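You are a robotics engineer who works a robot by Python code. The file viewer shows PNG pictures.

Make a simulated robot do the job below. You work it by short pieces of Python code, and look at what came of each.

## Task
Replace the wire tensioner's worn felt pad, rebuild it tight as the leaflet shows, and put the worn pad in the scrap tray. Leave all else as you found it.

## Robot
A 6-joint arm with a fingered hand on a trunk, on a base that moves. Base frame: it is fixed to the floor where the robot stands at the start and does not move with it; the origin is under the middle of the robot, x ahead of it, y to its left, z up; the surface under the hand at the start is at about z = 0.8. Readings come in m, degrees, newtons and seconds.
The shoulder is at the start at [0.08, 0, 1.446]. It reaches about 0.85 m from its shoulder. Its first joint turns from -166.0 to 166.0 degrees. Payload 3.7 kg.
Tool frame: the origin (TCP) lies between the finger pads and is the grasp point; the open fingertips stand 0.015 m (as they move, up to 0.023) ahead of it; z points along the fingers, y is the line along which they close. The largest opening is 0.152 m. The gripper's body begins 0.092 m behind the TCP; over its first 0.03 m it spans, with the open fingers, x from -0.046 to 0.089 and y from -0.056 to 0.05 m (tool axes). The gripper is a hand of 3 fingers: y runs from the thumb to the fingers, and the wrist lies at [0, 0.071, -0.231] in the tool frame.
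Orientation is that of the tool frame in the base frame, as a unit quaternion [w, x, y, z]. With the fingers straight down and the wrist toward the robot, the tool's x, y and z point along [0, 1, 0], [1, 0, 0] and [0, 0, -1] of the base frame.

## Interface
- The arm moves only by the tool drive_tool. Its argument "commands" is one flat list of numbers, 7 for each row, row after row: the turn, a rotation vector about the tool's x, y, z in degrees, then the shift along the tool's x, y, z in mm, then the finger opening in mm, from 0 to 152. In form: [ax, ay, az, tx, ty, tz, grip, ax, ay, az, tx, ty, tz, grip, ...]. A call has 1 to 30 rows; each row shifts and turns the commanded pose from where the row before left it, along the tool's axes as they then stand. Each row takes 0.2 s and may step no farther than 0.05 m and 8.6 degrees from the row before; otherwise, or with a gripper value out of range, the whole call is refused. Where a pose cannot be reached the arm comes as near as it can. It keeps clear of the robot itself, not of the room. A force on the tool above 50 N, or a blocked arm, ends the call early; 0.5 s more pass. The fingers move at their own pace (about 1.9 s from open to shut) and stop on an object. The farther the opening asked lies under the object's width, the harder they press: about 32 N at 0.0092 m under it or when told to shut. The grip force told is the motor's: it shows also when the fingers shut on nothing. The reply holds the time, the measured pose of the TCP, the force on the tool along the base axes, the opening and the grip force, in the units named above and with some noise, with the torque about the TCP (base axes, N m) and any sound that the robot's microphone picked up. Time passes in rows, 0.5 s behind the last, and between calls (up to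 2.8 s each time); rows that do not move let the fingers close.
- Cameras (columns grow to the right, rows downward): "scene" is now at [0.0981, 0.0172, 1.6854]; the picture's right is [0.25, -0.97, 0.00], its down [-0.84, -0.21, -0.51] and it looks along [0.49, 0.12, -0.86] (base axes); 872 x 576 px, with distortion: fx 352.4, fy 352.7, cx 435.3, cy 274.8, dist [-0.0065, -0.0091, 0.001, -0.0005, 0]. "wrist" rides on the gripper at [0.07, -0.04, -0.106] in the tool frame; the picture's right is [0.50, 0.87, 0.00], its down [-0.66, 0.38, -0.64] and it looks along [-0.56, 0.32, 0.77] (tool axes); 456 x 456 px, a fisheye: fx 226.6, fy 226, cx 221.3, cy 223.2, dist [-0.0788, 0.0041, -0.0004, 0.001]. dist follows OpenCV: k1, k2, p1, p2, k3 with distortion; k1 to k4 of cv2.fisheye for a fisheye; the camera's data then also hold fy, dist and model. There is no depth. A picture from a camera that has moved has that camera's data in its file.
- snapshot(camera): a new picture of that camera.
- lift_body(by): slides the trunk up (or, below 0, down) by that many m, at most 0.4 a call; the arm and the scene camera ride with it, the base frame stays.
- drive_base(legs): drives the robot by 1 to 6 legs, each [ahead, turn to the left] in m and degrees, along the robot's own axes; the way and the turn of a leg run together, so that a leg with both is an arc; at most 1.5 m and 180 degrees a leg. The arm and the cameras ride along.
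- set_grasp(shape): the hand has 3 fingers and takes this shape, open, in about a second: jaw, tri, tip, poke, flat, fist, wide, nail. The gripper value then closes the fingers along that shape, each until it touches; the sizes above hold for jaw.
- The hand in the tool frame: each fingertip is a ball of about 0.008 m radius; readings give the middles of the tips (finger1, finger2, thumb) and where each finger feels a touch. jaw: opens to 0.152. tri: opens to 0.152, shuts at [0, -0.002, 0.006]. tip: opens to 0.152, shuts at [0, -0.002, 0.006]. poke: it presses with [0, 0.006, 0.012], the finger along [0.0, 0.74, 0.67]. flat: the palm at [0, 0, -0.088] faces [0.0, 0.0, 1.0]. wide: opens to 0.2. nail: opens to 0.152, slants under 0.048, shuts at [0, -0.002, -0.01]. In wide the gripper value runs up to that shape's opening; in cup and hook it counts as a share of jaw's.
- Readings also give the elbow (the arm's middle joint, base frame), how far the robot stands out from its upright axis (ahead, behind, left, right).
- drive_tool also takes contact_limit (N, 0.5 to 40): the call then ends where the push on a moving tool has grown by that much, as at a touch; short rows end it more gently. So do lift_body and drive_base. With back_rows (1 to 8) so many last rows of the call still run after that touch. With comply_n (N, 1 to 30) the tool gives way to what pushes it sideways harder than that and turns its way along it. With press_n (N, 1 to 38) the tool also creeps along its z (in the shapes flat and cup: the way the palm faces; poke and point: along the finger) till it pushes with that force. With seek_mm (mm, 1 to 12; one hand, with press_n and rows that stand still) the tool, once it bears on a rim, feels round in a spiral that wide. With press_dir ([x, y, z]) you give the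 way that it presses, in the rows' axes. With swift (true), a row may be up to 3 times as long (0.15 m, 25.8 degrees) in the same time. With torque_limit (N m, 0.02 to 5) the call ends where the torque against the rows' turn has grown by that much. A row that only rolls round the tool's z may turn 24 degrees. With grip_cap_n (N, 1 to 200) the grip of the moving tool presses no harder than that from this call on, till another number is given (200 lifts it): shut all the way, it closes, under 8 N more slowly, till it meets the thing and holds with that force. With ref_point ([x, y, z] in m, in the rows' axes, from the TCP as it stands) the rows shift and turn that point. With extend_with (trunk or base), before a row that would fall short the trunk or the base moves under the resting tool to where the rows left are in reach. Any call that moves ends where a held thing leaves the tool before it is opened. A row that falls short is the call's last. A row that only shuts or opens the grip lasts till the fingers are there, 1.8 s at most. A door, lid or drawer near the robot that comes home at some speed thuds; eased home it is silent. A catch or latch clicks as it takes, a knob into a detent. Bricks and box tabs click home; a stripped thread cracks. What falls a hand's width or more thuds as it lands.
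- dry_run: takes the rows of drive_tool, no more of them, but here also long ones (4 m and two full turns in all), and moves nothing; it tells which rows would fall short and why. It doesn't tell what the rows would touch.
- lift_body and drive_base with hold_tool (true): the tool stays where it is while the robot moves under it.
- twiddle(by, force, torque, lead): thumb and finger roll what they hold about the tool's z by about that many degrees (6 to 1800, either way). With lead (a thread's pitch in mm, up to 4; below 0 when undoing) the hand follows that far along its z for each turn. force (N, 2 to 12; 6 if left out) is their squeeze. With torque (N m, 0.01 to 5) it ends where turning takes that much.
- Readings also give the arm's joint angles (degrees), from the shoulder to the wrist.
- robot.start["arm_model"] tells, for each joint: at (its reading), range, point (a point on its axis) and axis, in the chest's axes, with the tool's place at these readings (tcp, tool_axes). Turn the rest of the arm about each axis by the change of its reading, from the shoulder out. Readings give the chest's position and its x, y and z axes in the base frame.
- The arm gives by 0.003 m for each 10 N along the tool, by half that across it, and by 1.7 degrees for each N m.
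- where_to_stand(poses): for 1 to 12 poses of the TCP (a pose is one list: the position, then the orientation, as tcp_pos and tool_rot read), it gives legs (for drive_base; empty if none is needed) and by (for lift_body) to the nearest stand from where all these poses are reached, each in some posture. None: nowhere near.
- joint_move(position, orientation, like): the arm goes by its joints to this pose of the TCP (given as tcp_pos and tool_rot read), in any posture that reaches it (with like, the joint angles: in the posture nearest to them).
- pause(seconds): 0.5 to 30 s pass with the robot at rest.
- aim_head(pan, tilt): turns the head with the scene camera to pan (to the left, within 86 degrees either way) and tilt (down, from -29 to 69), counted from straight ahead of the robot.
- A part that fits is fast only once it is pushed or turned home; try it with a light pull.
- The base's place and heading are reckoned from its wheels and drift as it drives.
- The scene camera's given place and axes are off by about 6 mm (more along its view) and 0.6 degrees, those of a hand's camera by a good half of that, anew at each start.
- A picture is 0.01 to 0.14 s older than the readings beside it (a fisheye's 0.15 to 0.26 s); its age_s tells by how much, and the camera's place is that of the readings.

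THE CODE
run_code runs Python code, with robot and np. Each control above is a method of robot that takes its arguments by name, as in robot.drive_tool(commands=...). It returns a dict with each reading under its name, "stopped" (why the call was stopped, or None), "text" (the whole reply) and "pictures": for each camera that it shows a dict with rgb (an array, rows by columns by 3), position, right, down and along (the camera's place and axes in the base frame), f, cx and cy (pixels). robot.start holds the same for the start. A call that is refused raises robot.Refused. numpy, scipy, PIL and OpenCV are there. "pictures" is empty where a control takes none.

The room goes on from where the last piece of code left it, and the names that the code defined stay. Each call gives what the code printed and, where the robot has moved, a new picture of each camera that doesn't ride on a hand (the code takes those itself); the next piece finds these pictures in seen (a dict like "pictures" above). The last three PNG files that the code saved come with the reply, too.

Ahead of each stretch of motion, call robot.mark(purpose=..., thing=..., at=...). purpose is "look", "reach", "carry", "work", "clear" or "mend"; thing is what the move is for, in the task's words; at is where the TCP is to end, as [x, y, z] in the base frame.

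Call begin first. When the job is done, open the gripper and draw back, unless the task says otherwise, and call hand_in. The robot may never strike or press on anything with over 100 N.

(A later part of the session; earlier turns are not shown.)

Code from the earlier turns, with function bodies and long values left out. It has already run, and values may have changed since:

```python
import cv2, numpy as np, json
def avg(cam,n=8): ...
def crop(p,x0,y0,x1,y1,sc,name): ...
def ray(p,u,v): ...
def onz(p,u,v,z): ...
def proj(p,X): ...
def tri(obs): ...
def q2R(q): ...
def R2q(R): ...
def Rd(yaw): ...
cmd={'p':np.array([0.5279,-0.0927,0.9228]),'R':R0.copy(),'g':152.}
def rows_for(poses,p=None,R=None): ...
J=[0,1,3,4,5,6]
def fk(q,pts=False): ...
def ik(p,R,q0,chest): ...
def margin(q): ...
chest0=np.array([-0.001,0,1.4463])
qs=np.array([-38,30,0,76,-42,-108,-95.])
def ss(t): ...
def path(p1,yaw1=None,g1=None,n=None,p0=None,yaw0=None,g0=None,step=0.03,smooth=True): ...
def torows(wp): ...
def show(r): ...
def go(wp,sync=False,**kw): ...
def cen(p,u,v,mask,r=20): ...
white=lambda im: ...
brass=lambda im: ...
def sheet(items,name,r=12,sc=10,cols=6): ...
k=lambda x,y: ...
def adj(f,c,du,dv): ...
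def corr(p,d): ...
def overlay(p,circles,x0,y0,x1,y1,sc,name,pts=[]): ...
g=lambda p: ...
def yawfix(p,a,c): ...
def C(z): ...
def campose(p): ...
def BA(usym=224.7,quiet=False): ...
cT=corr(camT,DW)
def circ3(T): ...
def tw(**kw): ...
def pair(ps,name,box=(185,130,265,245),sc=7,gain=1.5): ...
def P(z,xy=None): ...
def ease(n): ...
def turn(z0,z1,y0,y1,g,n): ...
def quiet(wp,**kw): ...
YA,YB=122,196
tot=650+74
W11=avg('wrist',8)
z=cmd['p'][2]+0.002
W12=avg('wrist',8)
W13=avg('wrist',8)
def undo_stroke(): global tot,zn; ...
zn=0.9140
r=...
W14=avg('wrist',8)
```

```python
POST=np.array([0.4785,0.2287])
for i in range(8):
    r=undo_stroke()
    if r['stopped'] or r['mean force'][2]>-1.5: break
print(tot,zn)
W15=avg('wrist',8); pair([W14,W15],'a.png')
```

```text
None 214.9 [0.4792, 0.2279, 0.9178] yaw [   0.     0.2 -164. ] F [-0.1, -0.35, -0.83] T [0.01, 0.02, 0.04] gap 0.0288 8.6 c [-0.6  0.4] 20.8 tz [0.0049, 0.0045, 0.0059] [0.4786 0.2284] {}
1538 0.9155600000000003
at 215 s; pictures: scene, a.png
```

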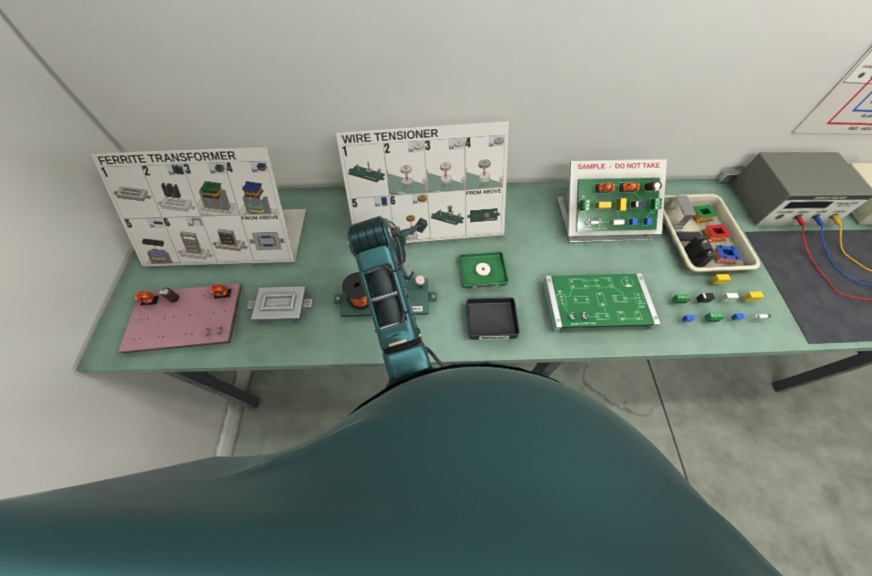

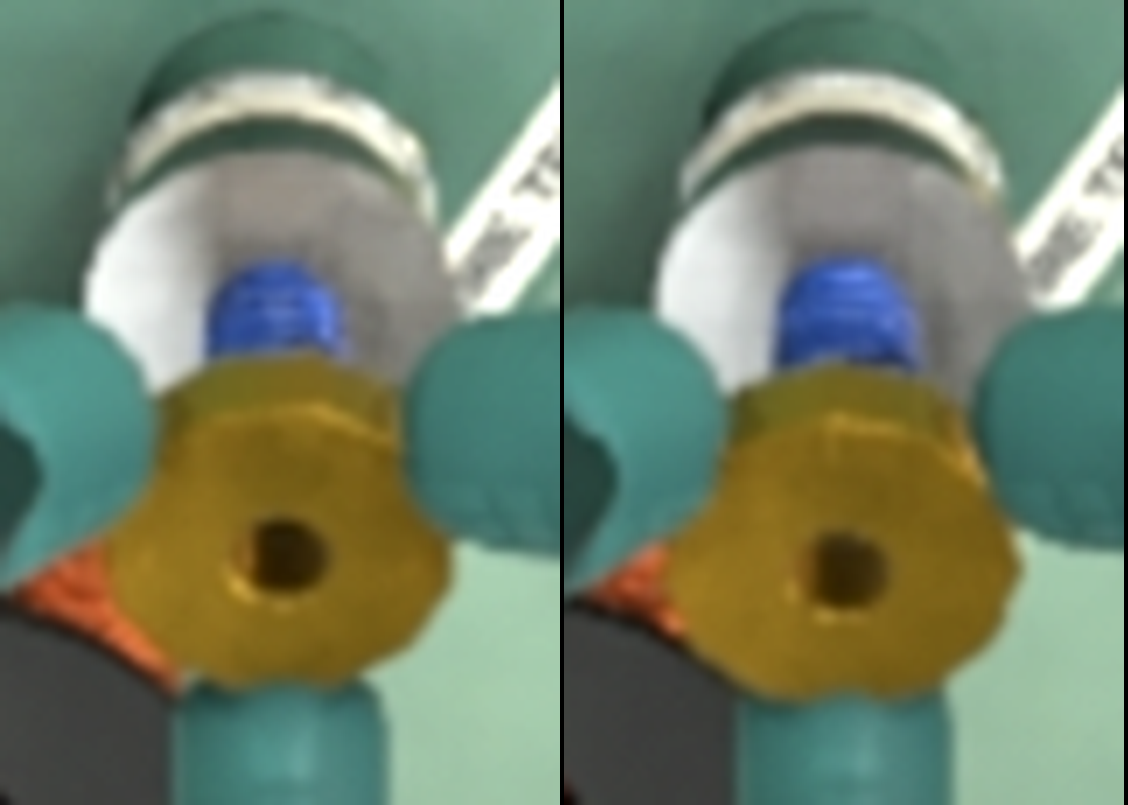

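```python
def flow(vias,yaw1=None,g1=None,rad=0.02,vmax=0.028,ywin=(0.1,0.9),gfrom=0.0,slow0=0.006,slow1=0.005,dyaw=8.0):
    pts=[cmd['p'].copy()]+[np.array(v,float) for v in vias]; yaw0=cmd['yaw']; yaw1=yaw0 if yaw1 is None else yaw1; g0=cmd['g']; g1=g0 if g1 is None else g1
    rads=rad if hasattr(rad,'__len__') else [rad]*len(pts)
    D=[pts[0]]
    for i in range(1,len(pts)-1):
        a,b,c=pts[i-1],pts[i],pts[i+1]; la,lc=np.linalg.norm(a-b),np.linalg.norm(c-b)
        ra=min(rads[i-1],la*(0.5 if i>1 else 0.8)); rc=min(rads[i-1],lc*(0.5 if i<len(pts)-2 else 0.8))
        A=b+(a-b)/la*ra; Cc=b+(c-b)/lc*rc
        D+=[(1-t)**2*A+2*t*(1-t)*b+t*t*Cc for t in np.linspace(0,1,12)]
    D.append(pts[-1]); D=np.array(D); s=np.r_[0,np.cumsum(np.linalg.norm(np.diff(D,axis=0),axis=1))]; L=s[-1]
    if abs(yaw1-yaw0)>0: vmax=min(vmax,dyaw*L*(ywin[1]-ywin[0])/1.5/abs(yaw1-yaw0))
    n=2
    while True:
        w=np.array([min(vmax,slow0*(1+1.0*i),slow1*(1+1.0*(n-1-i))) for i in range(n)])
        if w.sum()>=L: break
        n+=1
    S_=np.cumsum(w)/w.sum()*L; out=[]
    for x in S_:
        p=np.array([np.interp(x,s,D[:,j]) for j in range(3)]); t=np.clip((x/L-ywin[0])/(ywin[1]-ywin[0]),0,1)
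        out.append((p,yaw0+(yaw1-yaw0)*ss(t),g1 if x/L>=gfrom else g0))
    return out
U=np.array([0.962,0.2726]); V=np.array([-0.2726,0.962])
NUT=0.415*U-0.02*V; SPR=0.415*U+0.055*V; WSH=0.415*U+0.13*V; print(NUT,SPR,WSH)
wp=flow([P(0.945),P(0.945,POST+0.35*(NUT-POST)),P(0.88,NUT),P(0.832,NUT)],yaw1=135,rad=[0.016,0.03,0.03]); wp.append(wp[-1])
for w in wp: print(w)
print(robot.dry_run(commands=torows(wp))['text'])
for xy in (SPR,WSH):
    for z in (0.81,0.88,0.93): print(ik(P(z,xy),Rd(135),qs,chest0+[0,0,-0.059])[0][J].round())
# finger shape from wrist picture W3 (opening 50)
for nm,uv in dict(distal=k(378,442),mid=k(248,490)).items():
    rr_=ray(cT,*uv); print(nm,cT['position']+rr_*(0.0095-cT['position'][0])/rr_[0])
```

```text
[0.4047 0.0939] [0.3842 0.166 ] [0.3638 0.2382]
(array([0.4785, 0.2287, 0.9244]), np.float64(196.0), 20)
(array([0.478 , 0.2278, 0.9358]), np.float64(196.0), 20)
(array([0.4724, 0.2175, 0.9448]), np.float64(195.54806171449195), 20)
(array([0.4648, 0.2037, 0.945 ]), np.float64(192.9937983175669), 20)
(array([0.4573, 0.19  , 0.9433]), np.float64(188.56114482370938), 20)
(array([0.4501, 0.1768, 0.9388]), np.float64(182.68040924773953), 20)
(array([0.4433, 0.1644, 0.932 ]), np.float64(175.78189960447742), 20)
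(array([0.4369, 0.1527, 0.9236]), np.float64(168.2959239087432), 20)
(array([0.4305, 0.1411, 0.915 ]), np.float64(160.6527901753569), 20)
(array([0.4242, 0.1295, 0.9064]), np.float64(153.28280641913867), 20)
(array([0.4179, 0.118 , 0.8979]), np.float64(146.6162806549086), 20)
(array([0.4119, 0.1071, 0.8882]), np.float64(141.0835208974868), 20)
(array([0.4075, 0.099 , 0.8756]), np.float64(137.11483516169335), 20)
(array([0.4051, 0.0947, 0.8607]), np.float64(135.1405314623484), 20)
(array([0.4047, 0.0939, 0.8464]), np.float64(135.0), 20)
(array([0.4047, 0.0939, 0.8368]), np.float64(135.0), 20)
(array([0.4047, 0.0939, 0.832 ]), np.float64(135.0), 20)
(array([0.4047, 0.0939, 0.832 ]), np.float64(135.0), 20)
every row is in reach
fingertips at the last pose, as now bent (base frame): [[0.385, 0.088, 0.826], [0.41, 0.113, 0.826], [0.42, 0.078, 0.825]]
[-40.   6.  89. -40. -91. -97.]
[ -40.    7.  103.  -41. -102. -107.]
[ -40.   10.  111.  -43. -110. -114.]
[-51.  13.  80. -40. -96. -87.]
[ -51.   13.   95.  -42. -107.  -98.]
[ -51.   15.  103.  -45. -115. -105.]
distal [ 0.0095 -0.0427 -0.018 ]
mid [ 0.0095 -0.0594 -0.0454]
at 215 s; pictures: scene
```

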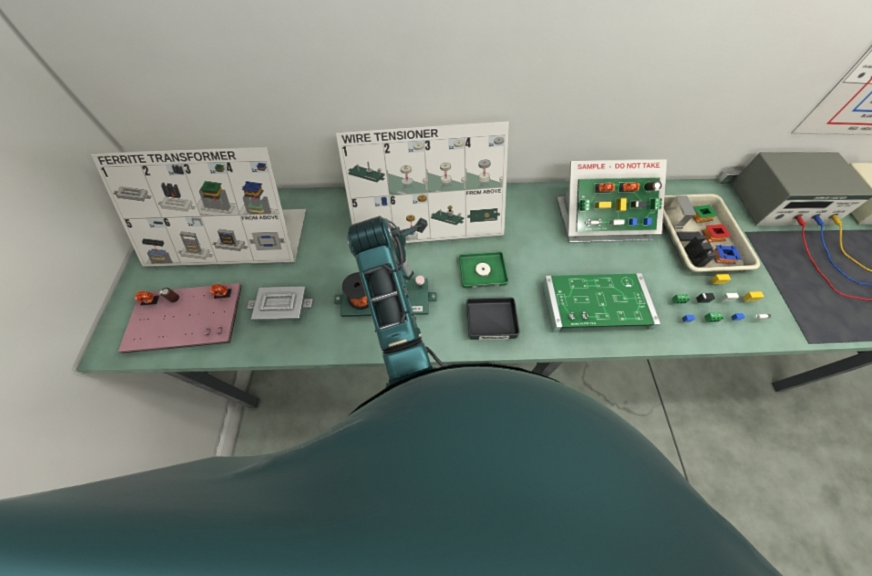

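```python
robot.mark(purpose='carry',thing="wire tensioner's nut",at=[*NUT,0.815])
r=quiet(wp)
W16=avg('wrist',6)
wp=path(P(0.806,NUT),n=9,smooth=False)
r=robot.drive_tool(commands=torows(wp),contact_limit=2.5); show(r); print(r['text'])
W17=avg('wrist',6)
crop(W17,0,0,456,456,2.4,'a.png'); pair([W16,W17],'b.png',box=(170,150,280,260),sc=5,gain=1.2)
```

```text
None 219.8 [0.4056, 0.0905, 0.8304] yaw [ -0.1   0.  135. ] F [-1.0, 0.0, 0.2] T [0.02, 0.0, 0.0] gap 0.0298 8.7 c [-0.2  0.8] 21.9 tz [0.005, 0.0053, 0.0041] [0.4052 0.0912] {}
stopped: stopped in row 8: the force on the tool changed by as much as was asked; the commanded pose now lies on the row's line, as far along as the tool got; clock: 221.8; tcp_pos: [0.4057, 0.0917, 0.8143]; tool_rot: [0.001, -0.383, 0.924, -0.001]; wrist_force: [-0.5, -0.3, 0.4]; ft_torque: [0.02, 0.0, 0.0]; finger_gap: 0.0299; finger_force: 8.8; fingertips: [[0.0193, 0.0106, 0.005], [-0.0193, 0.0115, 0.0053], [-0.0003, -0.0211, 0.0041]]; joint angles: [-27.3, 1.7, 0.0, 95.6, -38.1, -84.3, -108.2]; chest position: [0.0006, -0.0004, 1.3881]
  extra {'touch': [[0.0139, 0.0069, 0.0053], [-0.0146, 0.0065, 0.0049], [0.0004, -0.0155, 0.0057]], "joints allow a turn about the tool's z of": [50.0, -50.0], 'stopped in row 8': "the force on the tool changed by as much as was asked; the commanded pose now lies on the row's line, as far along as the tool got"}
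clock: 221.8
tcp_pos: [0.4057, 0.0917, 0.8143]
tool_rot: [0.001, -0.383, 0.924, -0.001]
wrist_force: [-0.5, -0.3, 0.4]
ft_torque: [0.02, 0.0, 0.0]
finger_gap: 0.0299
finger_force: 8.8
shape: tip
fingertips: [[0.0193, 0.0106, 0.005], [-0.0193, 0.0115, 0.0053], [-0.0003, -0.0211, 0.0041]]
touch: [[0.0139, 0.0069, 0.0053], [-0.0146, 0.0065, 0.0049], [0.0004, -0.0155, 0.0057]]
joint angles: [-27.3, 1.7, 0.0, 95.6, -38.1, -84.3, -108.2]
elbow: [0.1197, 0.0234, 1.0504]
joints allow a turn about the tool's z of: [50.0, -50.0]
trunk travel left (down, up): [-0.748, 0.092]
robot x, y, heading: [-0.0014, 0.0016, 0.1]
stands out: [0.46, 0.268, 0.304, 0.304]
chest position: [0.0006, -0.0004, 1.3881]
chest axes: [[1.0, 0.0, -0.0002], [0.0, 1.0, 0.0], [0.0002, 0.0, 1.0]]
head pan, tilt: [14.2, 59.5]
stopped in row 8: the force on the tool changed by as much as was asked; the commanded pose now lies on the row's line, as far along as the tool got
at 222 s; pictures: scene, a.png, b.png
```

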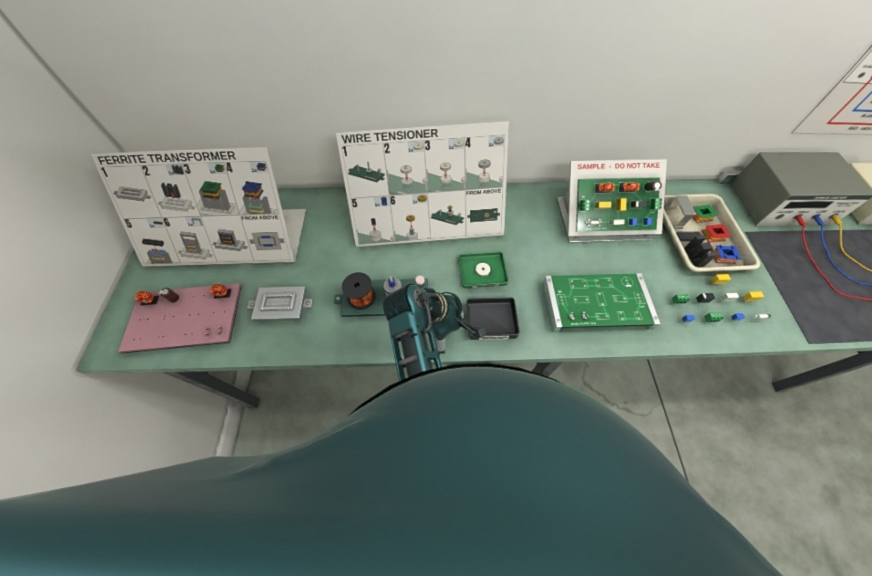

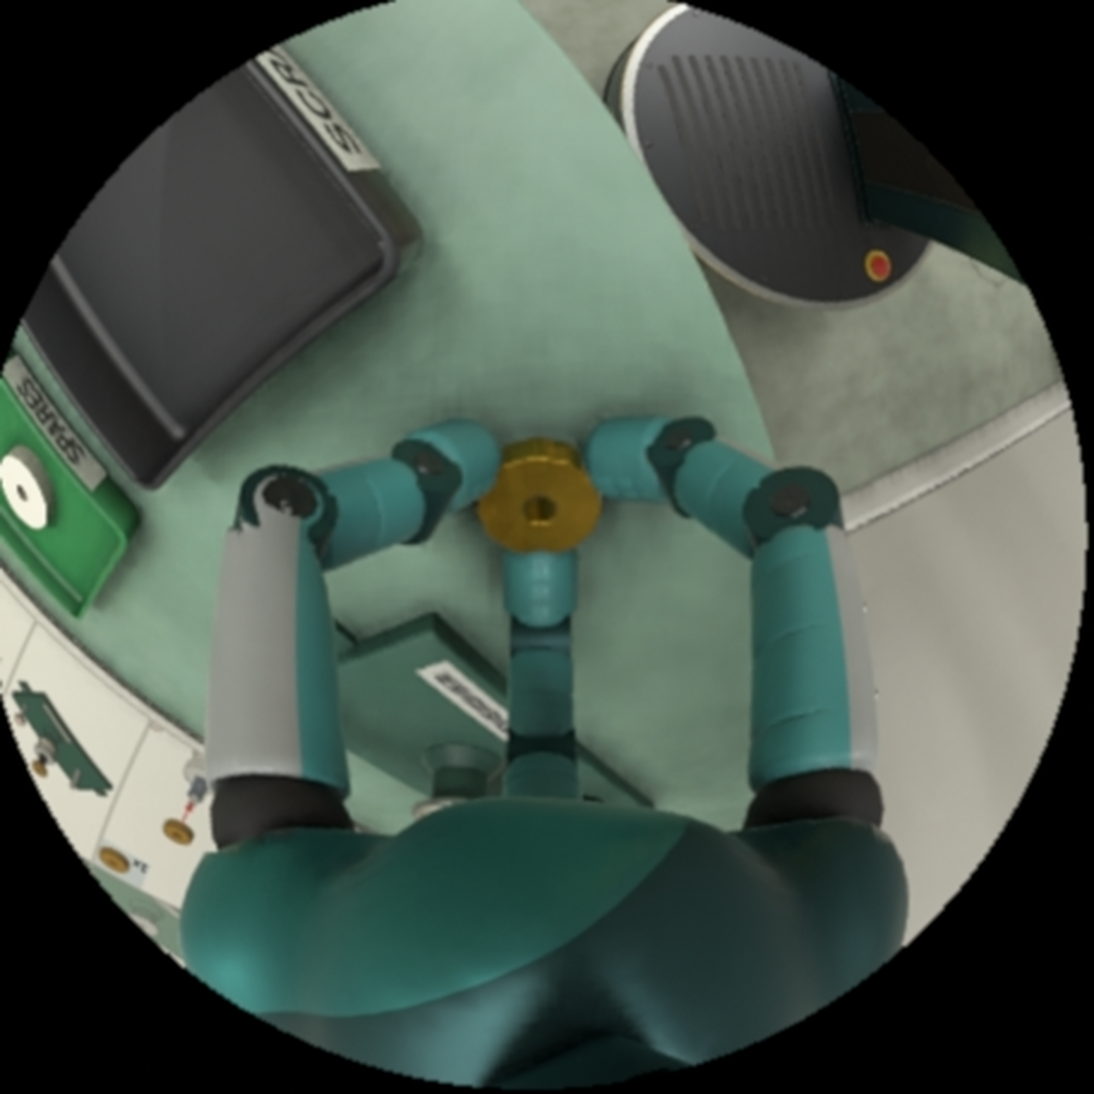

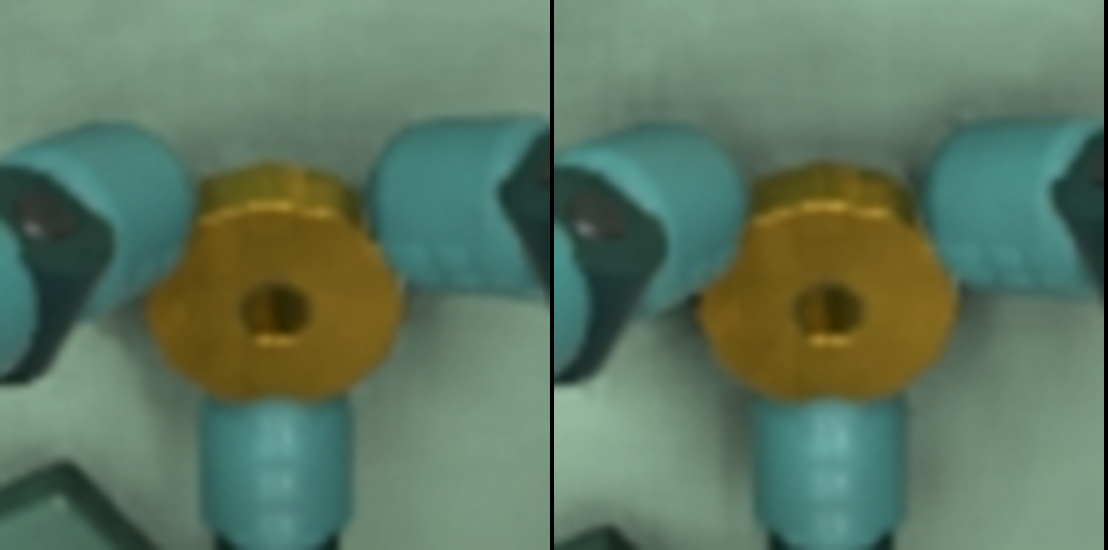

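```python
cmd['p']=P(0.8143,NUT)
robot.mark(purpose='clear',thing="wire tensioner's nut",at=[*NUT,0.85])
r=quiet([(cmd['p'].copy(),135,44)])
W18=avg('wrist',6)
robot.mark(purpose='reach',thing="wire tensioner's spring",at=[*POST,0.895])
wp=flow([P(0.875,NUT),P(0.945,POST+0.35*(NUT-POST)),P(0.945),P(0.93)],rad=[0.03,0.03,0.015]); wp.append(wp[-1])
r=quiet(wp)
W19=avg('wrist',10); print(campose(W19))
pair([W17,W18],'b.png',box=(170,150,280,260),sc=5,gain=1.2)
crop(W19,175,120,275,230,10,'a.png')
```

```text
None 223.0 [0.406, 0.092, 0.8147] yaw [ -0.1   0.  135. ] F [-0.06, -0.06, 0.85] T [0.0, 0.03, 0.0] gap 0.0462 0.0 c [-0.  -0.3] 29.9 tz [0.0056, 0.0059, 0.0057] [0.4063 0.0918] {}
None 226.0 [0.48, 0.2267, 0.9315] yaw [ -0.1   0.  135. ] F [-0.3, 0.5, 0.8] T [0.02, -0.02, -0.01] gap 0.043 0.0 c [-0.  -0.6] 30.0 tz [0.0056, 0.0059, 0.0076] [0.4804 0.2263] {}
(array([0.4794, 0.2273, 0.9303]), array([  0.0074,   0.2062, 135.0919]))
at 226 s; pictures: scene, b.png, a.png
```

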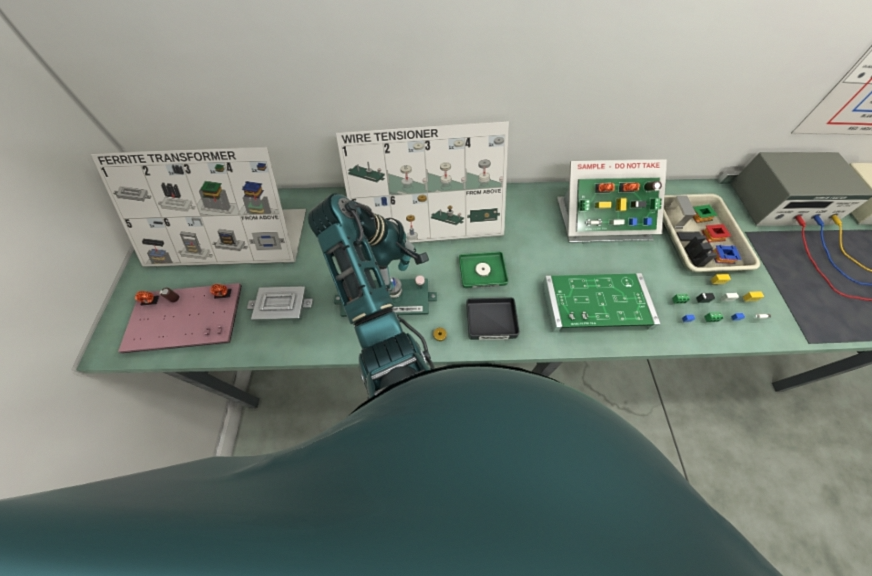

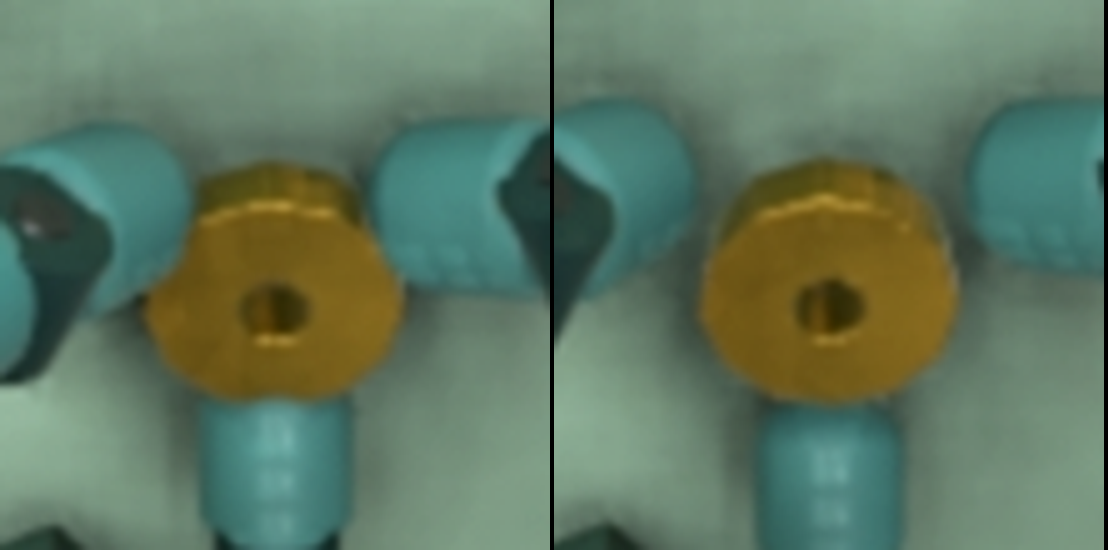

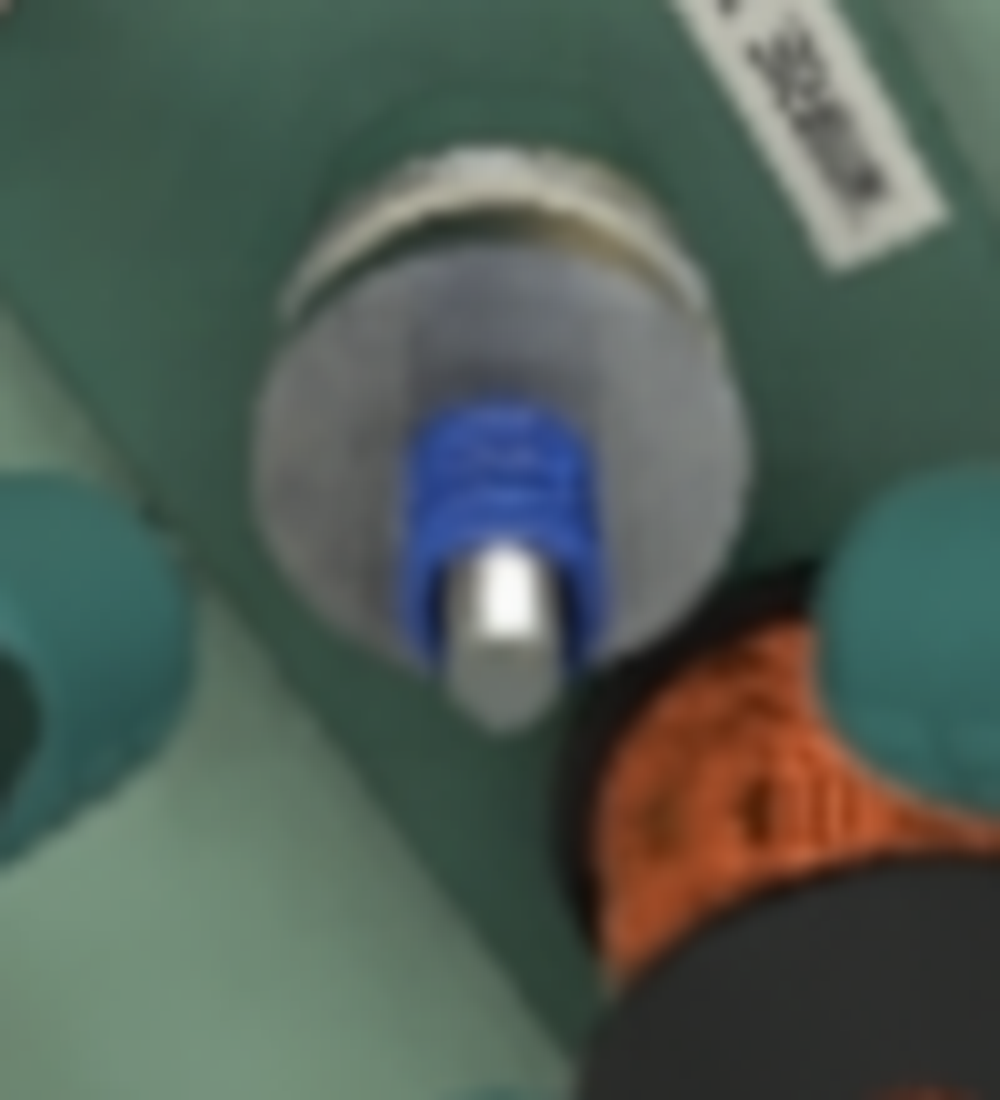

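```python
def tool_off(tcp,yaw,xy): return Rd(yaw).T@np.r_[np.array(xy)-np.array(tcp)[:2],0]
def fitcirc(cam,pts,z):
    Q=np.array([onz(cam,u,v,z) for u,v in pts]); A=np.c_[2*Q[:,:2],np.ones(len(Q))]; s=np.linalg.lstsq(A,(Q[:,:2]**2).sum(1),rcond=None)[0]
    return s[:2],np.sqrt(s[2]+s[0]**2+s[1]**2)
cp=lambda L,x0,y0,sc:[(x0+x/sc-.5,y0+y/sc-.5) for x,y in L]
print(tool_off([0.4797,0.227],135,[0.4787,0.228])*1000)
for nm,L,zs in [('post',[(445,685),(563,685),(504,736),(504,638)],(.022,.025,.028)),('spring',[(397,610),(612,610),(504,515)],(.030,.033,.036)),('washer',[(252,462),(753,462),(500,240),(340,635),(680,610)],(.057,.060,.063))]:
    for z in zs:
        c,rr=fitcirc(cT,cp(L,175,120,10),z); print(nm,z,round(0.9305-z,4),(c*1000).round(1),round(rr*2000,1))
for nm,L,zs in [('nut held',[(147,305),(403,305),(275,205),(275,403)],(-.002,0,.002))]:
    for z in zs:
        c,rr=fitcirc(cT,cp(L,170,150,5),z); print(nm,z,(c*1000).round(1),round(rr*2000,1))
```

```text
[0.     1.4142 0.    ]
post 0.022 0.9085 [ 2.1 -0.9] 7.8
post 0.025 0.9055 [0.5 0. ] 8.0
post 0.028 0.9025 [-1.  1.] 8.2
spring 0.03 0.9005 [ 3.5 -1.6] 15.0
spring 0.033 0.8975 [ 2.1 -0.7] 15.3
spring 0.036 0.8945 [0.7 0.2] 15.6
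washer 0.057 0.8735 [ 1.8 -0.6] 40.3
washer 0.06 0.8705 [0.6 0.2] 41.1
washer 0.063 0.8675 [-0.7  0.9] 41.8
nut held -0.002 [ 0.6 -0.6] 29.6
nut held 0 [-0.7  0.2] 30.2
nut held 0.002 [-2.  1.] 30.7
at 226 s; pictures: none, as the robot has not moved
```

```python
POST=np.array([0.4781,0.2284])
wp=flow([P(0.892)],g1=36,vmax=0.012); wp.append(wp[-1])
r=quiet(wp,contact_limit=4)
assert not r['stopped']
r=quiet([(P(0.892),135,2)]*2,grip_cap_n=6); print(r.get('touch'))
W20=avg('wrist',8); crop(W20,175,150,275,260,9,'a.png')
```

```text
None 227.9 [0.4779, 0.2268, 0.8938] yaw [ -0.1   0.  135. ] F [0.7, 0.8, 1.0] T [0.02, 0.0, -0.01] gap 0.0361 0.1 c [ 0.8 -0.1] 26.4 tz [0.0057, 0.0061, 0.0062] [0.4774 0.2262] {}
None 229.7 [0.478, 0.227, 0.8938] yaw [ -0.1   0.  135. ] F [0.14, -0.07, 0.24] T [0.01, -0.01, -0.01] gap 0.0109 6.0 c [0.3 0.6] 13.6 tz [0.0056, 0.0067, 0.0057] [0.4774 0.2272] {}
[[0.0066, 0.0056, 0.0063], [-0.0073, 0.0028, 0.0054], [-0.001, -0.0069, 0.0055]]
at 230 s; pictures: scene, a.png
```

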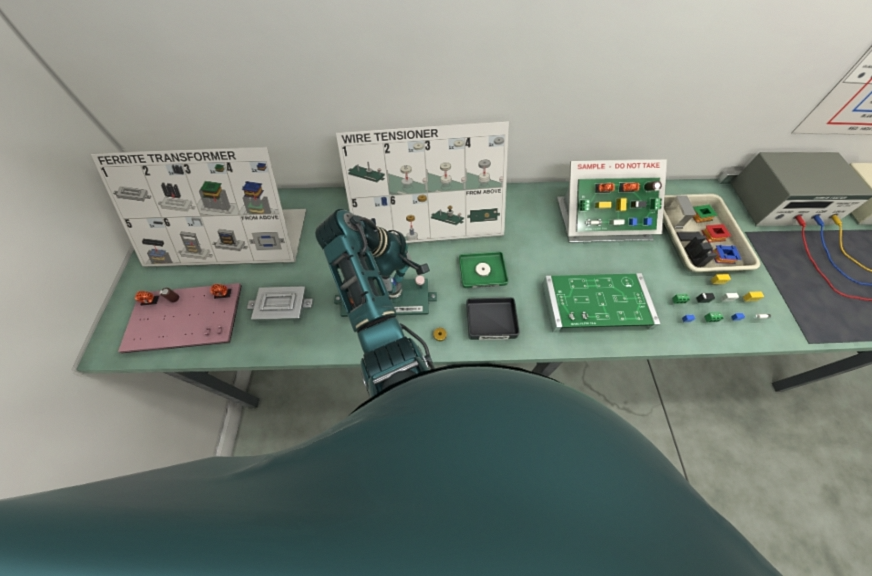

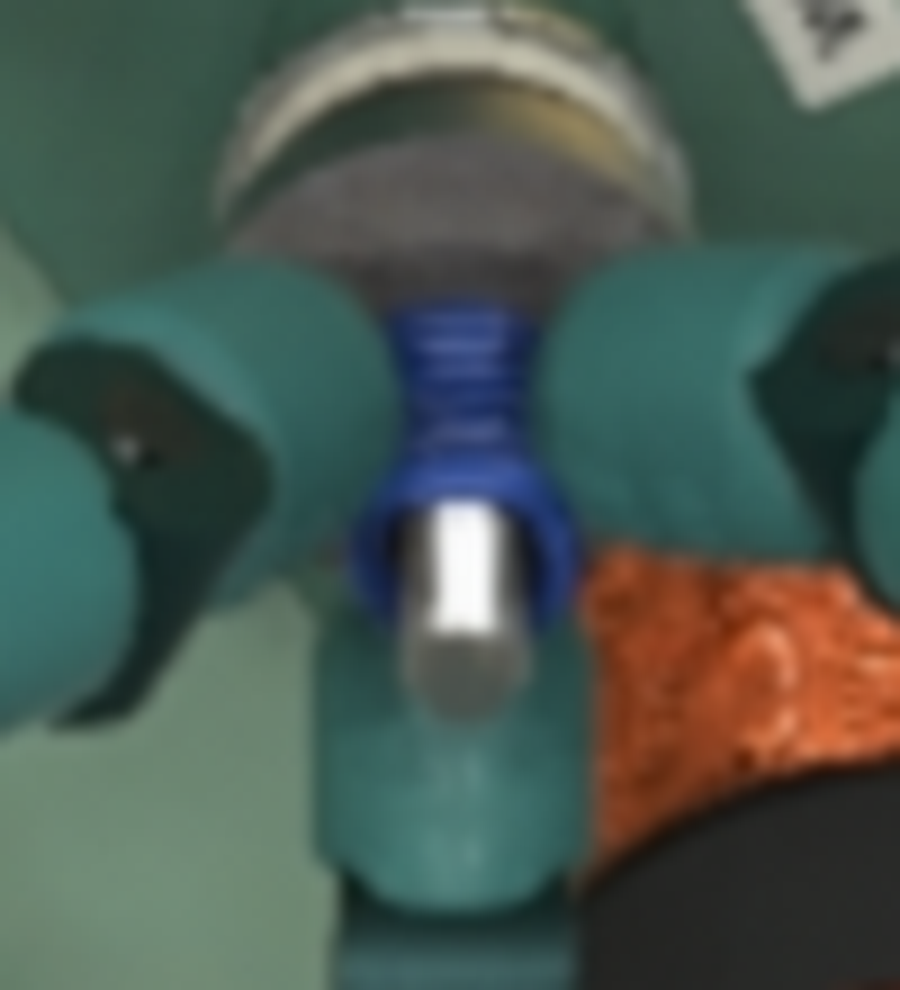

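```python
robot.mark(purpose='carry',thing="wire tensioner's spring",at=[*SPR,0.827])
wp=flow([P(0.952),P(0.945,POST+0.45*(SPR-POST)),P(0.89,SPR),P(0.838,SPR)],rad=[0.014,0.03,0.03],vmax=0.022,slow0=0.004); wp.append(wp[-1])
print([w[0].round(3).tolist() for w in wp[:7]]); print(robot.dry_run(commands=torows(wp))['text'])
r=quiet(wp)
W21=avg('wrist',6)
def down(xy,z,n,lim=2.0,**kw):
    wp=path(P(z,xy),n=n,smooth=False); z0=cmd['p'][2]
    r=quiet(wp,contact_limit=lim,**kw)
    if r['stopped']: cmd['p']=P(r['tcp_pos'][2]-ZOFF,xy)
    return r
ZOFF=0.0005
r=down(SPR,0.820,9)
W22=avg('wrist',6); pair([W20,W21,W22],'a.png',box=(185,150,265,250),sc=5,gain=1.2)
```

```text
[[0.478, 0.228, 0.896], [0.478, 0.228, 0.904], [0.478, 0.228, 0.915], [0.478, 0.228, 0.931], [0.474, 0.226, 0.949], [0.457, 0.214, 0.948], [0.44, 0.203, 0.943]]
every row is in reach
fingertips at the last pose, as now bent (base frame): [[0.371, 0.16, 0.832], [0.388, 0.178, 0.832], [0.394, 0.155, 0.832]]
None 233.0 [0.3852, 0.1647, 0.8386] yaw [  0.   0. 135.] F [0.0, -0.6, -0.4] T [-0.02, 0.02, 0.0] gap 0.0109 5.6 c [0.3 0.6] 13.6 tz [0.0056, 0.0067, 0.0057] [0.3846 0.1649] {}
stopped in row 9: the force on the tool changed by as much as was asked; the commanded pose now lies on the row's line, as far along as the tool got 235.3 [0.3843, 0.1662, 0.8244] yaw [ -0.1   0.  135. ] F [0.2, 0.0, -0.1] T [0.01, -0.01, 0.01] gap 0.0112 6.0 c [0.3 0.6] 13.6 tz [0.0056, 0.0067, 0.0057] [0.3837 0.1664] {}
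at 235 s; pictures: scene, a.png
```

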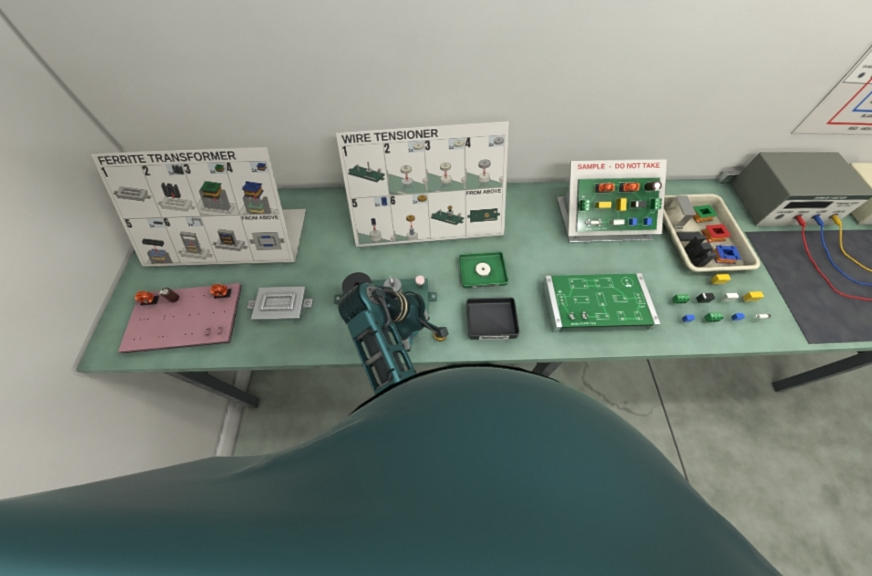

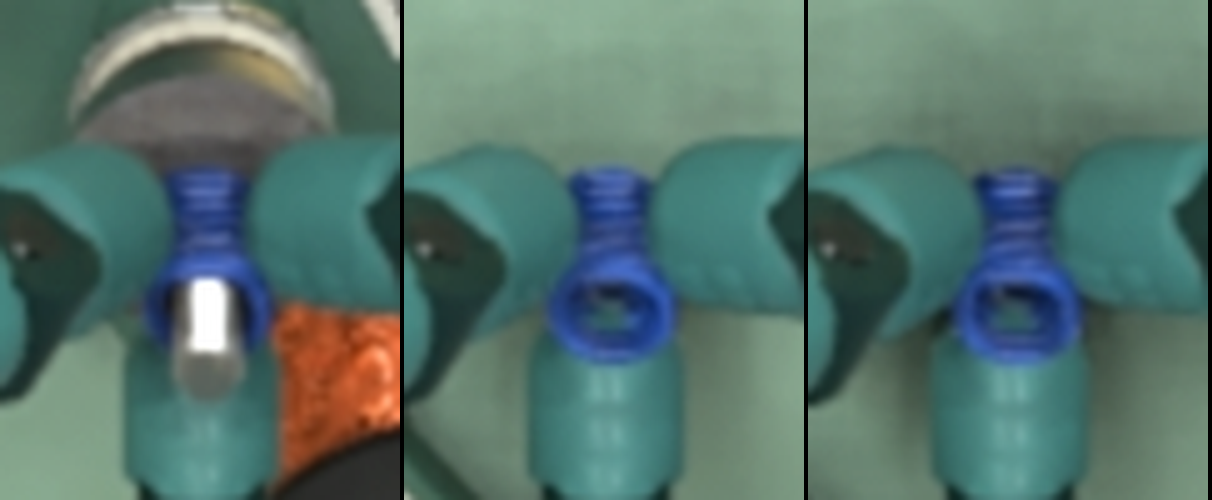

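```python
robot.mark(purpose='clear',thing="wire tensioner's spring",at=[*SPR,0.87])
r=quiet([(cmd['p'].copy(),135,34)])
W23=avg('wrist',6); SPR_tcp=np.array(r['tcp_pos'])
robot.mark(purpose='reach',thing="wire tensioner's washer",at=[*POST,0.870])
wp=flow([P(0.885,SPR),P(0.94,POST+0.45*(SPR-POST)),P(0.94),P(0.895)],g1=62,gfrom=0.2,rad=[0.025,0.03,0.012]); wp.append(wp[-1])
print([w[0].round(3).tolist() for w in wp])
r=quiet(wp)
W24=avg('wrist',10); print(campose(W24))
pair([W22,W23],'b.png',box=(185,150,265,250),sc=5,gain=1.2)
crop(W24,175,135,275,245,10,'a.png')
```

```text
None 236.7 [0.3844, 0.1662, 0.8241] yaw [ -0.1   0.  135. ] F [-0.12, -0.1, 0.37] T [0.02, -0.02, -0.04] gap 0.0341 0.1 c [0.3 0.1] 25.3 tz [0.0053, 0.0065, 0.0062] [0.3841 0.1661] {}
[[0.384, 0.166, 0.829], [0.384, 0.166, 0.841], [0.384, 0.166, 0.857], [0.387, 0.168, 0.879], [0.399, 0.176, 0.901], [0.415, 0.187, 0.918], [0.433, 0.198, 0.933], [0.454, 0.212, 0.94], [0.473, 0.225, 0.939], [0.478, 0.228, 0.923], [0.478, 0.228, 0.909], [0.478, 0.228, 0.9], [0.478, 0.228, 0.895], [0.478, 0.228, 0.895]]
None 239.6 [0.4784, 0.2265, 0.895] yaw [  0.   0. 135.] F [-0.5, 0.8, -0.6] T [-0.01, 0.0, -0.01] gap 0.0619 0.1 c [-0.2  0.5] 39.0 tz [0.0061, 0.0062, 0.0049] [0.4782 0.227 ] {}
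(array([0.4781, 0.2282, 0.895 ]), array([  0.0299,   0.2148, 134.9841]))
at 240 s; pictures: scene, b.png, a.png
```

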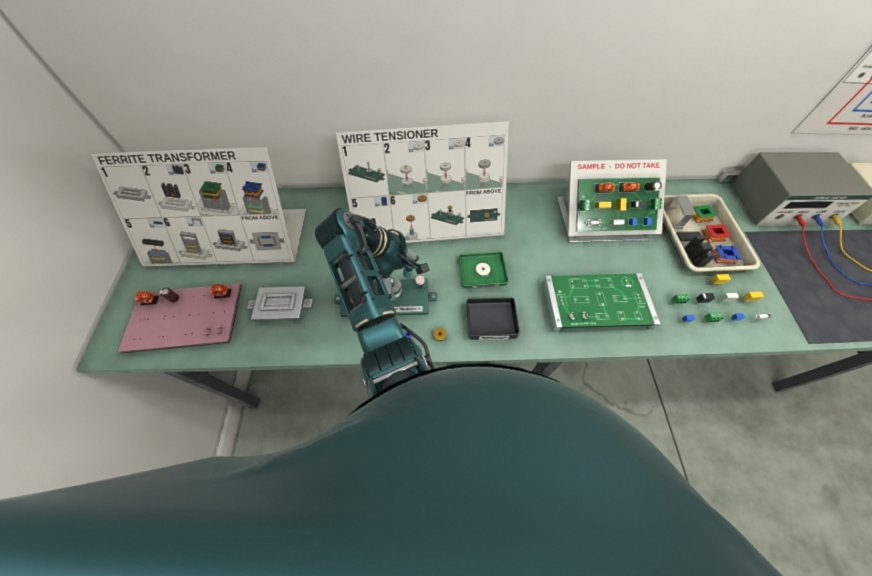

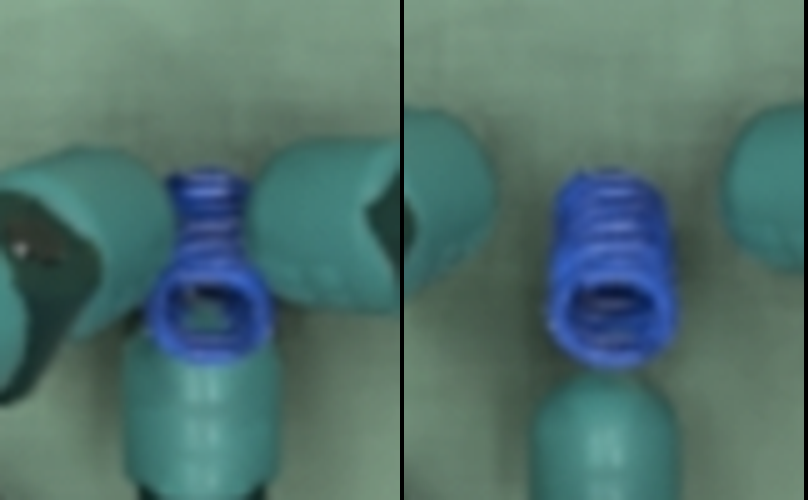

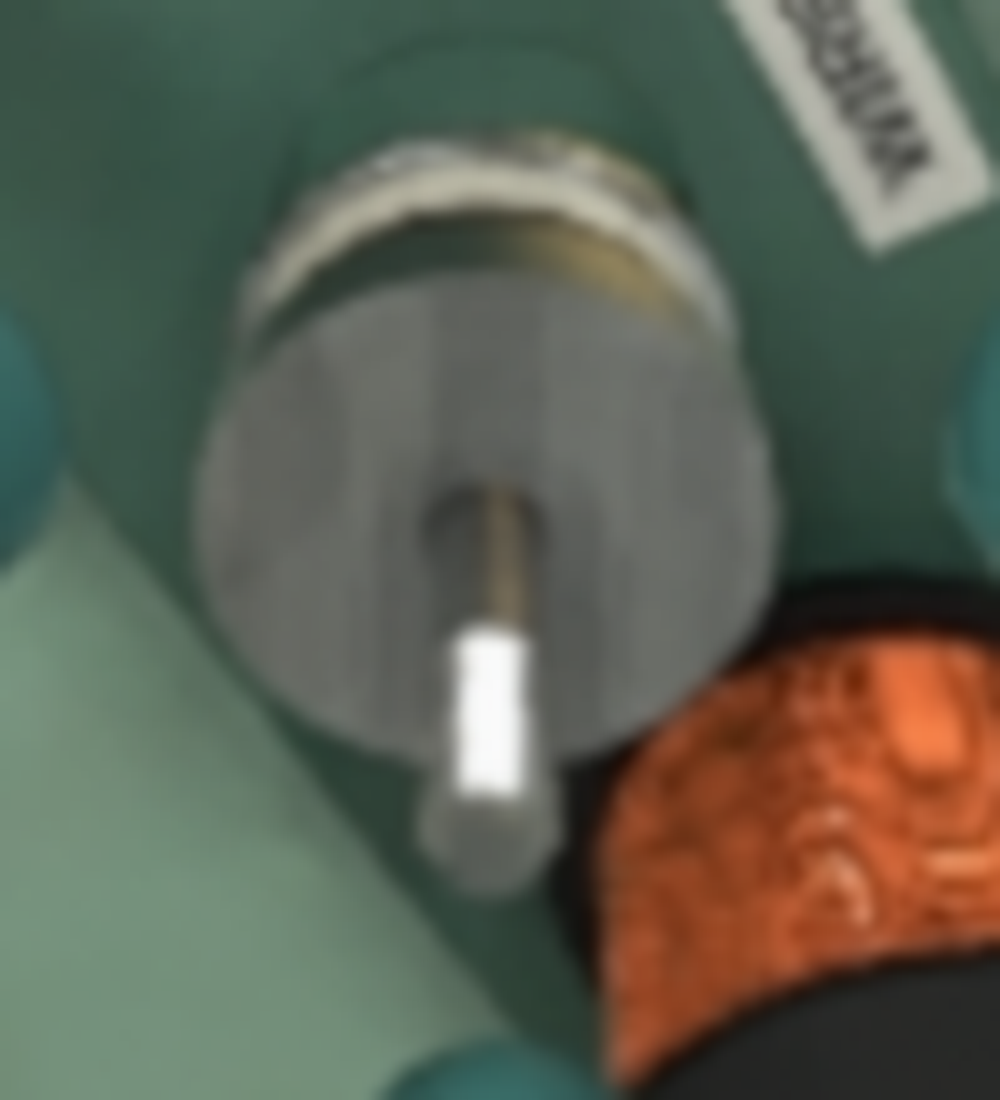

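```python
r=robot.pause(seconds=0.6); show(r)
W25=avg('wrist',10); print(campose(W25))
pair([W24,W25],'a.png',box=(190,135,260,235),sc=9,gain=1.2)
```

```text
stopped: None; clock: 240.2; tcp_pos: [0.4782, 0.2278, 0.8954]; tool_rot: [0.001, -0.383, 0.924, 0.0]; wrist_force: [0.6, -0.9, 0.0]; ft_torque: [-0.01, 0.03, 0.0]; finger_gap: 0.0619; finger_force: 0.0; fingertips: [[0.0338, 0.0196, 0.0061], [-0.0339, 0.02, 0.0062], [0.0, -0.0385, 0.0049]]; joint angles: [-38.6, 26.3, 0.0, 77.8, -40.1, -96.5, -103.9]; chest position: [0.0005, -0.0003, 1.3882]
  extra {'mean force': [-0.19, 0.07, 0.28]}
(array([0.4781, 0.2283, 0.8956]), array([ -0.0508,   0.2396, 134.9926]))
at 240 s; pictures: scene, a.png
```

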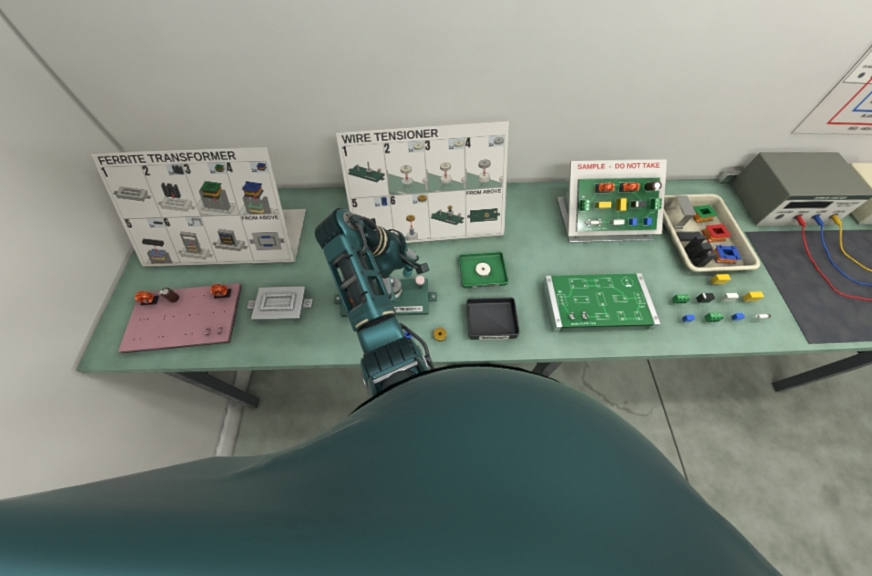

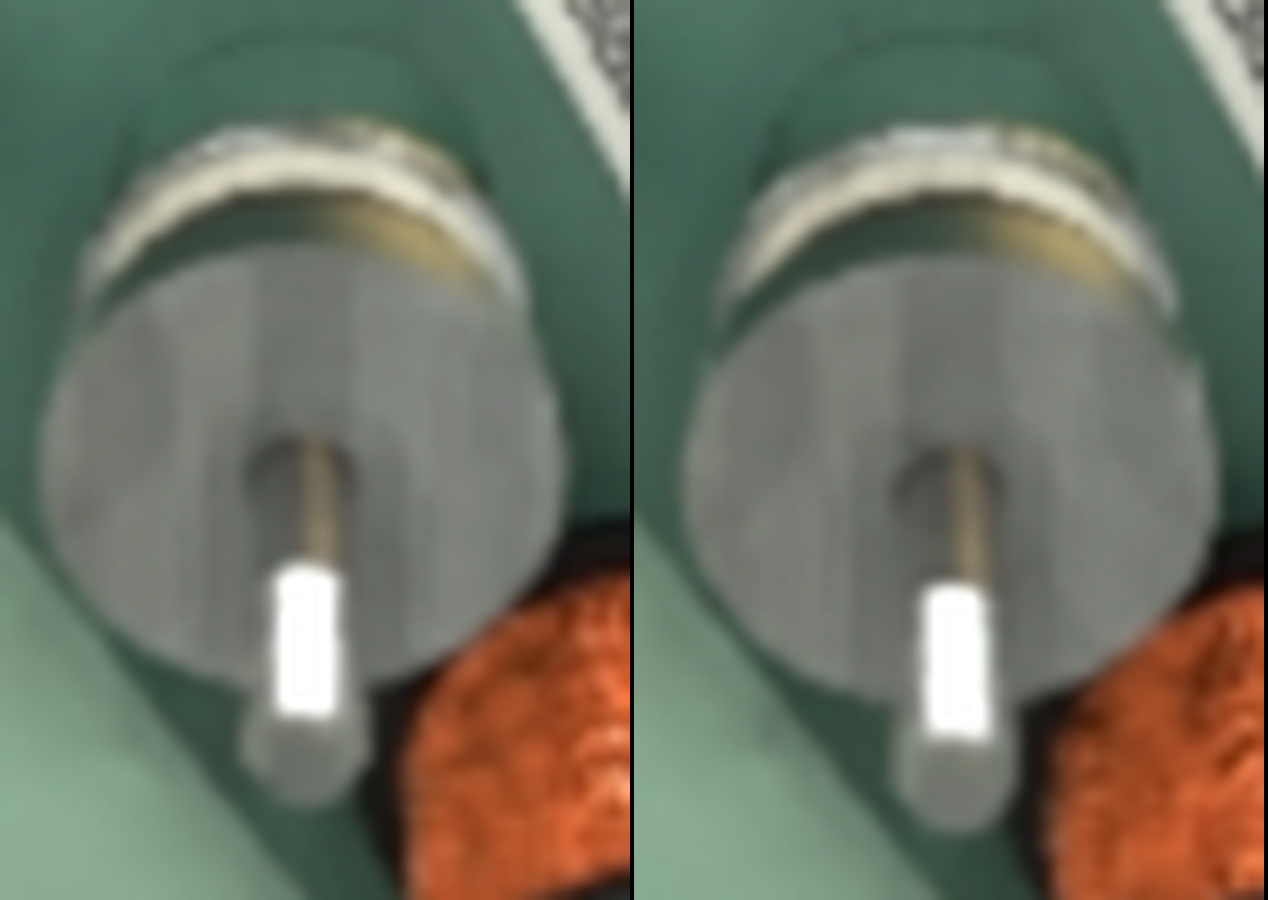

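```python
cq=lambda L:cp([(x-634,y) for x,y in L],190,135,9)
for nm,L,zs in [('post',[(895,775),(1017,775),(956,832)],(-.012,-.010,-.008)),('washer',[(684,480),(1219,480),(950,254),(780,665),(1120,665)],(.024,.026,.028))]:
    for z in zs:
        c,rr=fitcirc(cT,cq(L),z); print(nm,z,round(0.8953-z,4),(c*1000).round(1),round(rr*2000,1))
# heights of front edges on a cylinder of radius R about offset c
def zedge(cam,u,v,c,R):
    r_=ray(cam,u,v); o=cam['position'][:2]-c; a=r_[:2]@r_[:2]; b=2*o@r_[:2]; cc=o@o-R*R
    t=(-b-np.sqrt(b*b-4*a*cc))/(2*a); return (cam['position']+t*r_)[2]
c=np.array([0.0005,0.0002])
for y in (254,200,192,157,125):
    u,v=cq([(950,y)])[0]; print(y,[round(0.8953-zedge(cT,u,v,c,R),4) for R in (0.020,0.0205,0.021,0.022)])
```

```text
post -0.012 0.9073 [ 1.2 -0.6] 7.6
post -0.01 0.9053 [-0.3  0.3] 7.8
post -0.008 0.9033 [-1.7  1.2] 7.9
washer 0.024 0.8713 [-0.2  0.4] 41.2
washer 0.026 0.8693 [-1.3  1.1] 41.8
washer 0.028 0.8673 [-2.3  1.7] 42.4
254 [np.float64(0.8712), np.float64(0.8723), np.float64(0.8734), np.float64(0.8756)]
200 [np.float64(0.8612), np.float64(0.8623), np.float64(0.8635), np.float64(0.8659)]
192 [np.float64(0.8596), np.float64(0.8608), np.float64(0.862), np.float64(0.8643)]
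157 [np.float64(0.8522), np.float64(0.8534), np.float64(0.8547), np.float64(0.8572)]
125 [np.float64(0.8448), np.float64(0.8461), np.float64(0.8475), np.float64(0.8501)]
at 240 s; pictures: none, as the robot has not moved
```

```python
wp=flow([P(0.8718)],vmax=0.010); wp.append(wp[-1])
r=quiet(wp,contact_limit=4)
assert not r['stopped']
r=quiet([(P(0.8718),135,28)]*2,grip_cap_n=9); print(r.get('touch'))
W26=avg('wrist',8); crop(W26,170,160,280,270,9,'a.png')
```

```text
None 241.6 [0.4792, 0.2255, 0.8723] yaw [ -0.1   0.  135. ] F [-0.4, 0.6, 0.4] T [-0.01, 0.01, -0.02] gap 0.0619 0.1 c [-0.2  0.5] 39.0 tz [0.0061, 0.0062, 0.0049] [0.479 0.226] {}
None 243.3 [0.479, 0.2254, 0.8724] yaw [ -0.1   0.  135. ] F [0.13, 0.12, 0.13] T [0.01, -0.03, -0.04] gap 0.0366 7.4 c [0.2 1.2] 26.3 tz [0.0064, 0.0069, 0.0063] [0.478  0.2261] {}
[[0.018, 0.0107, 0.006], [-0.0184, 0.0096, 0.0062], [-0.0009, -0.0181, 0.0054]]
at 243 s; pictures: scene, a.png
```

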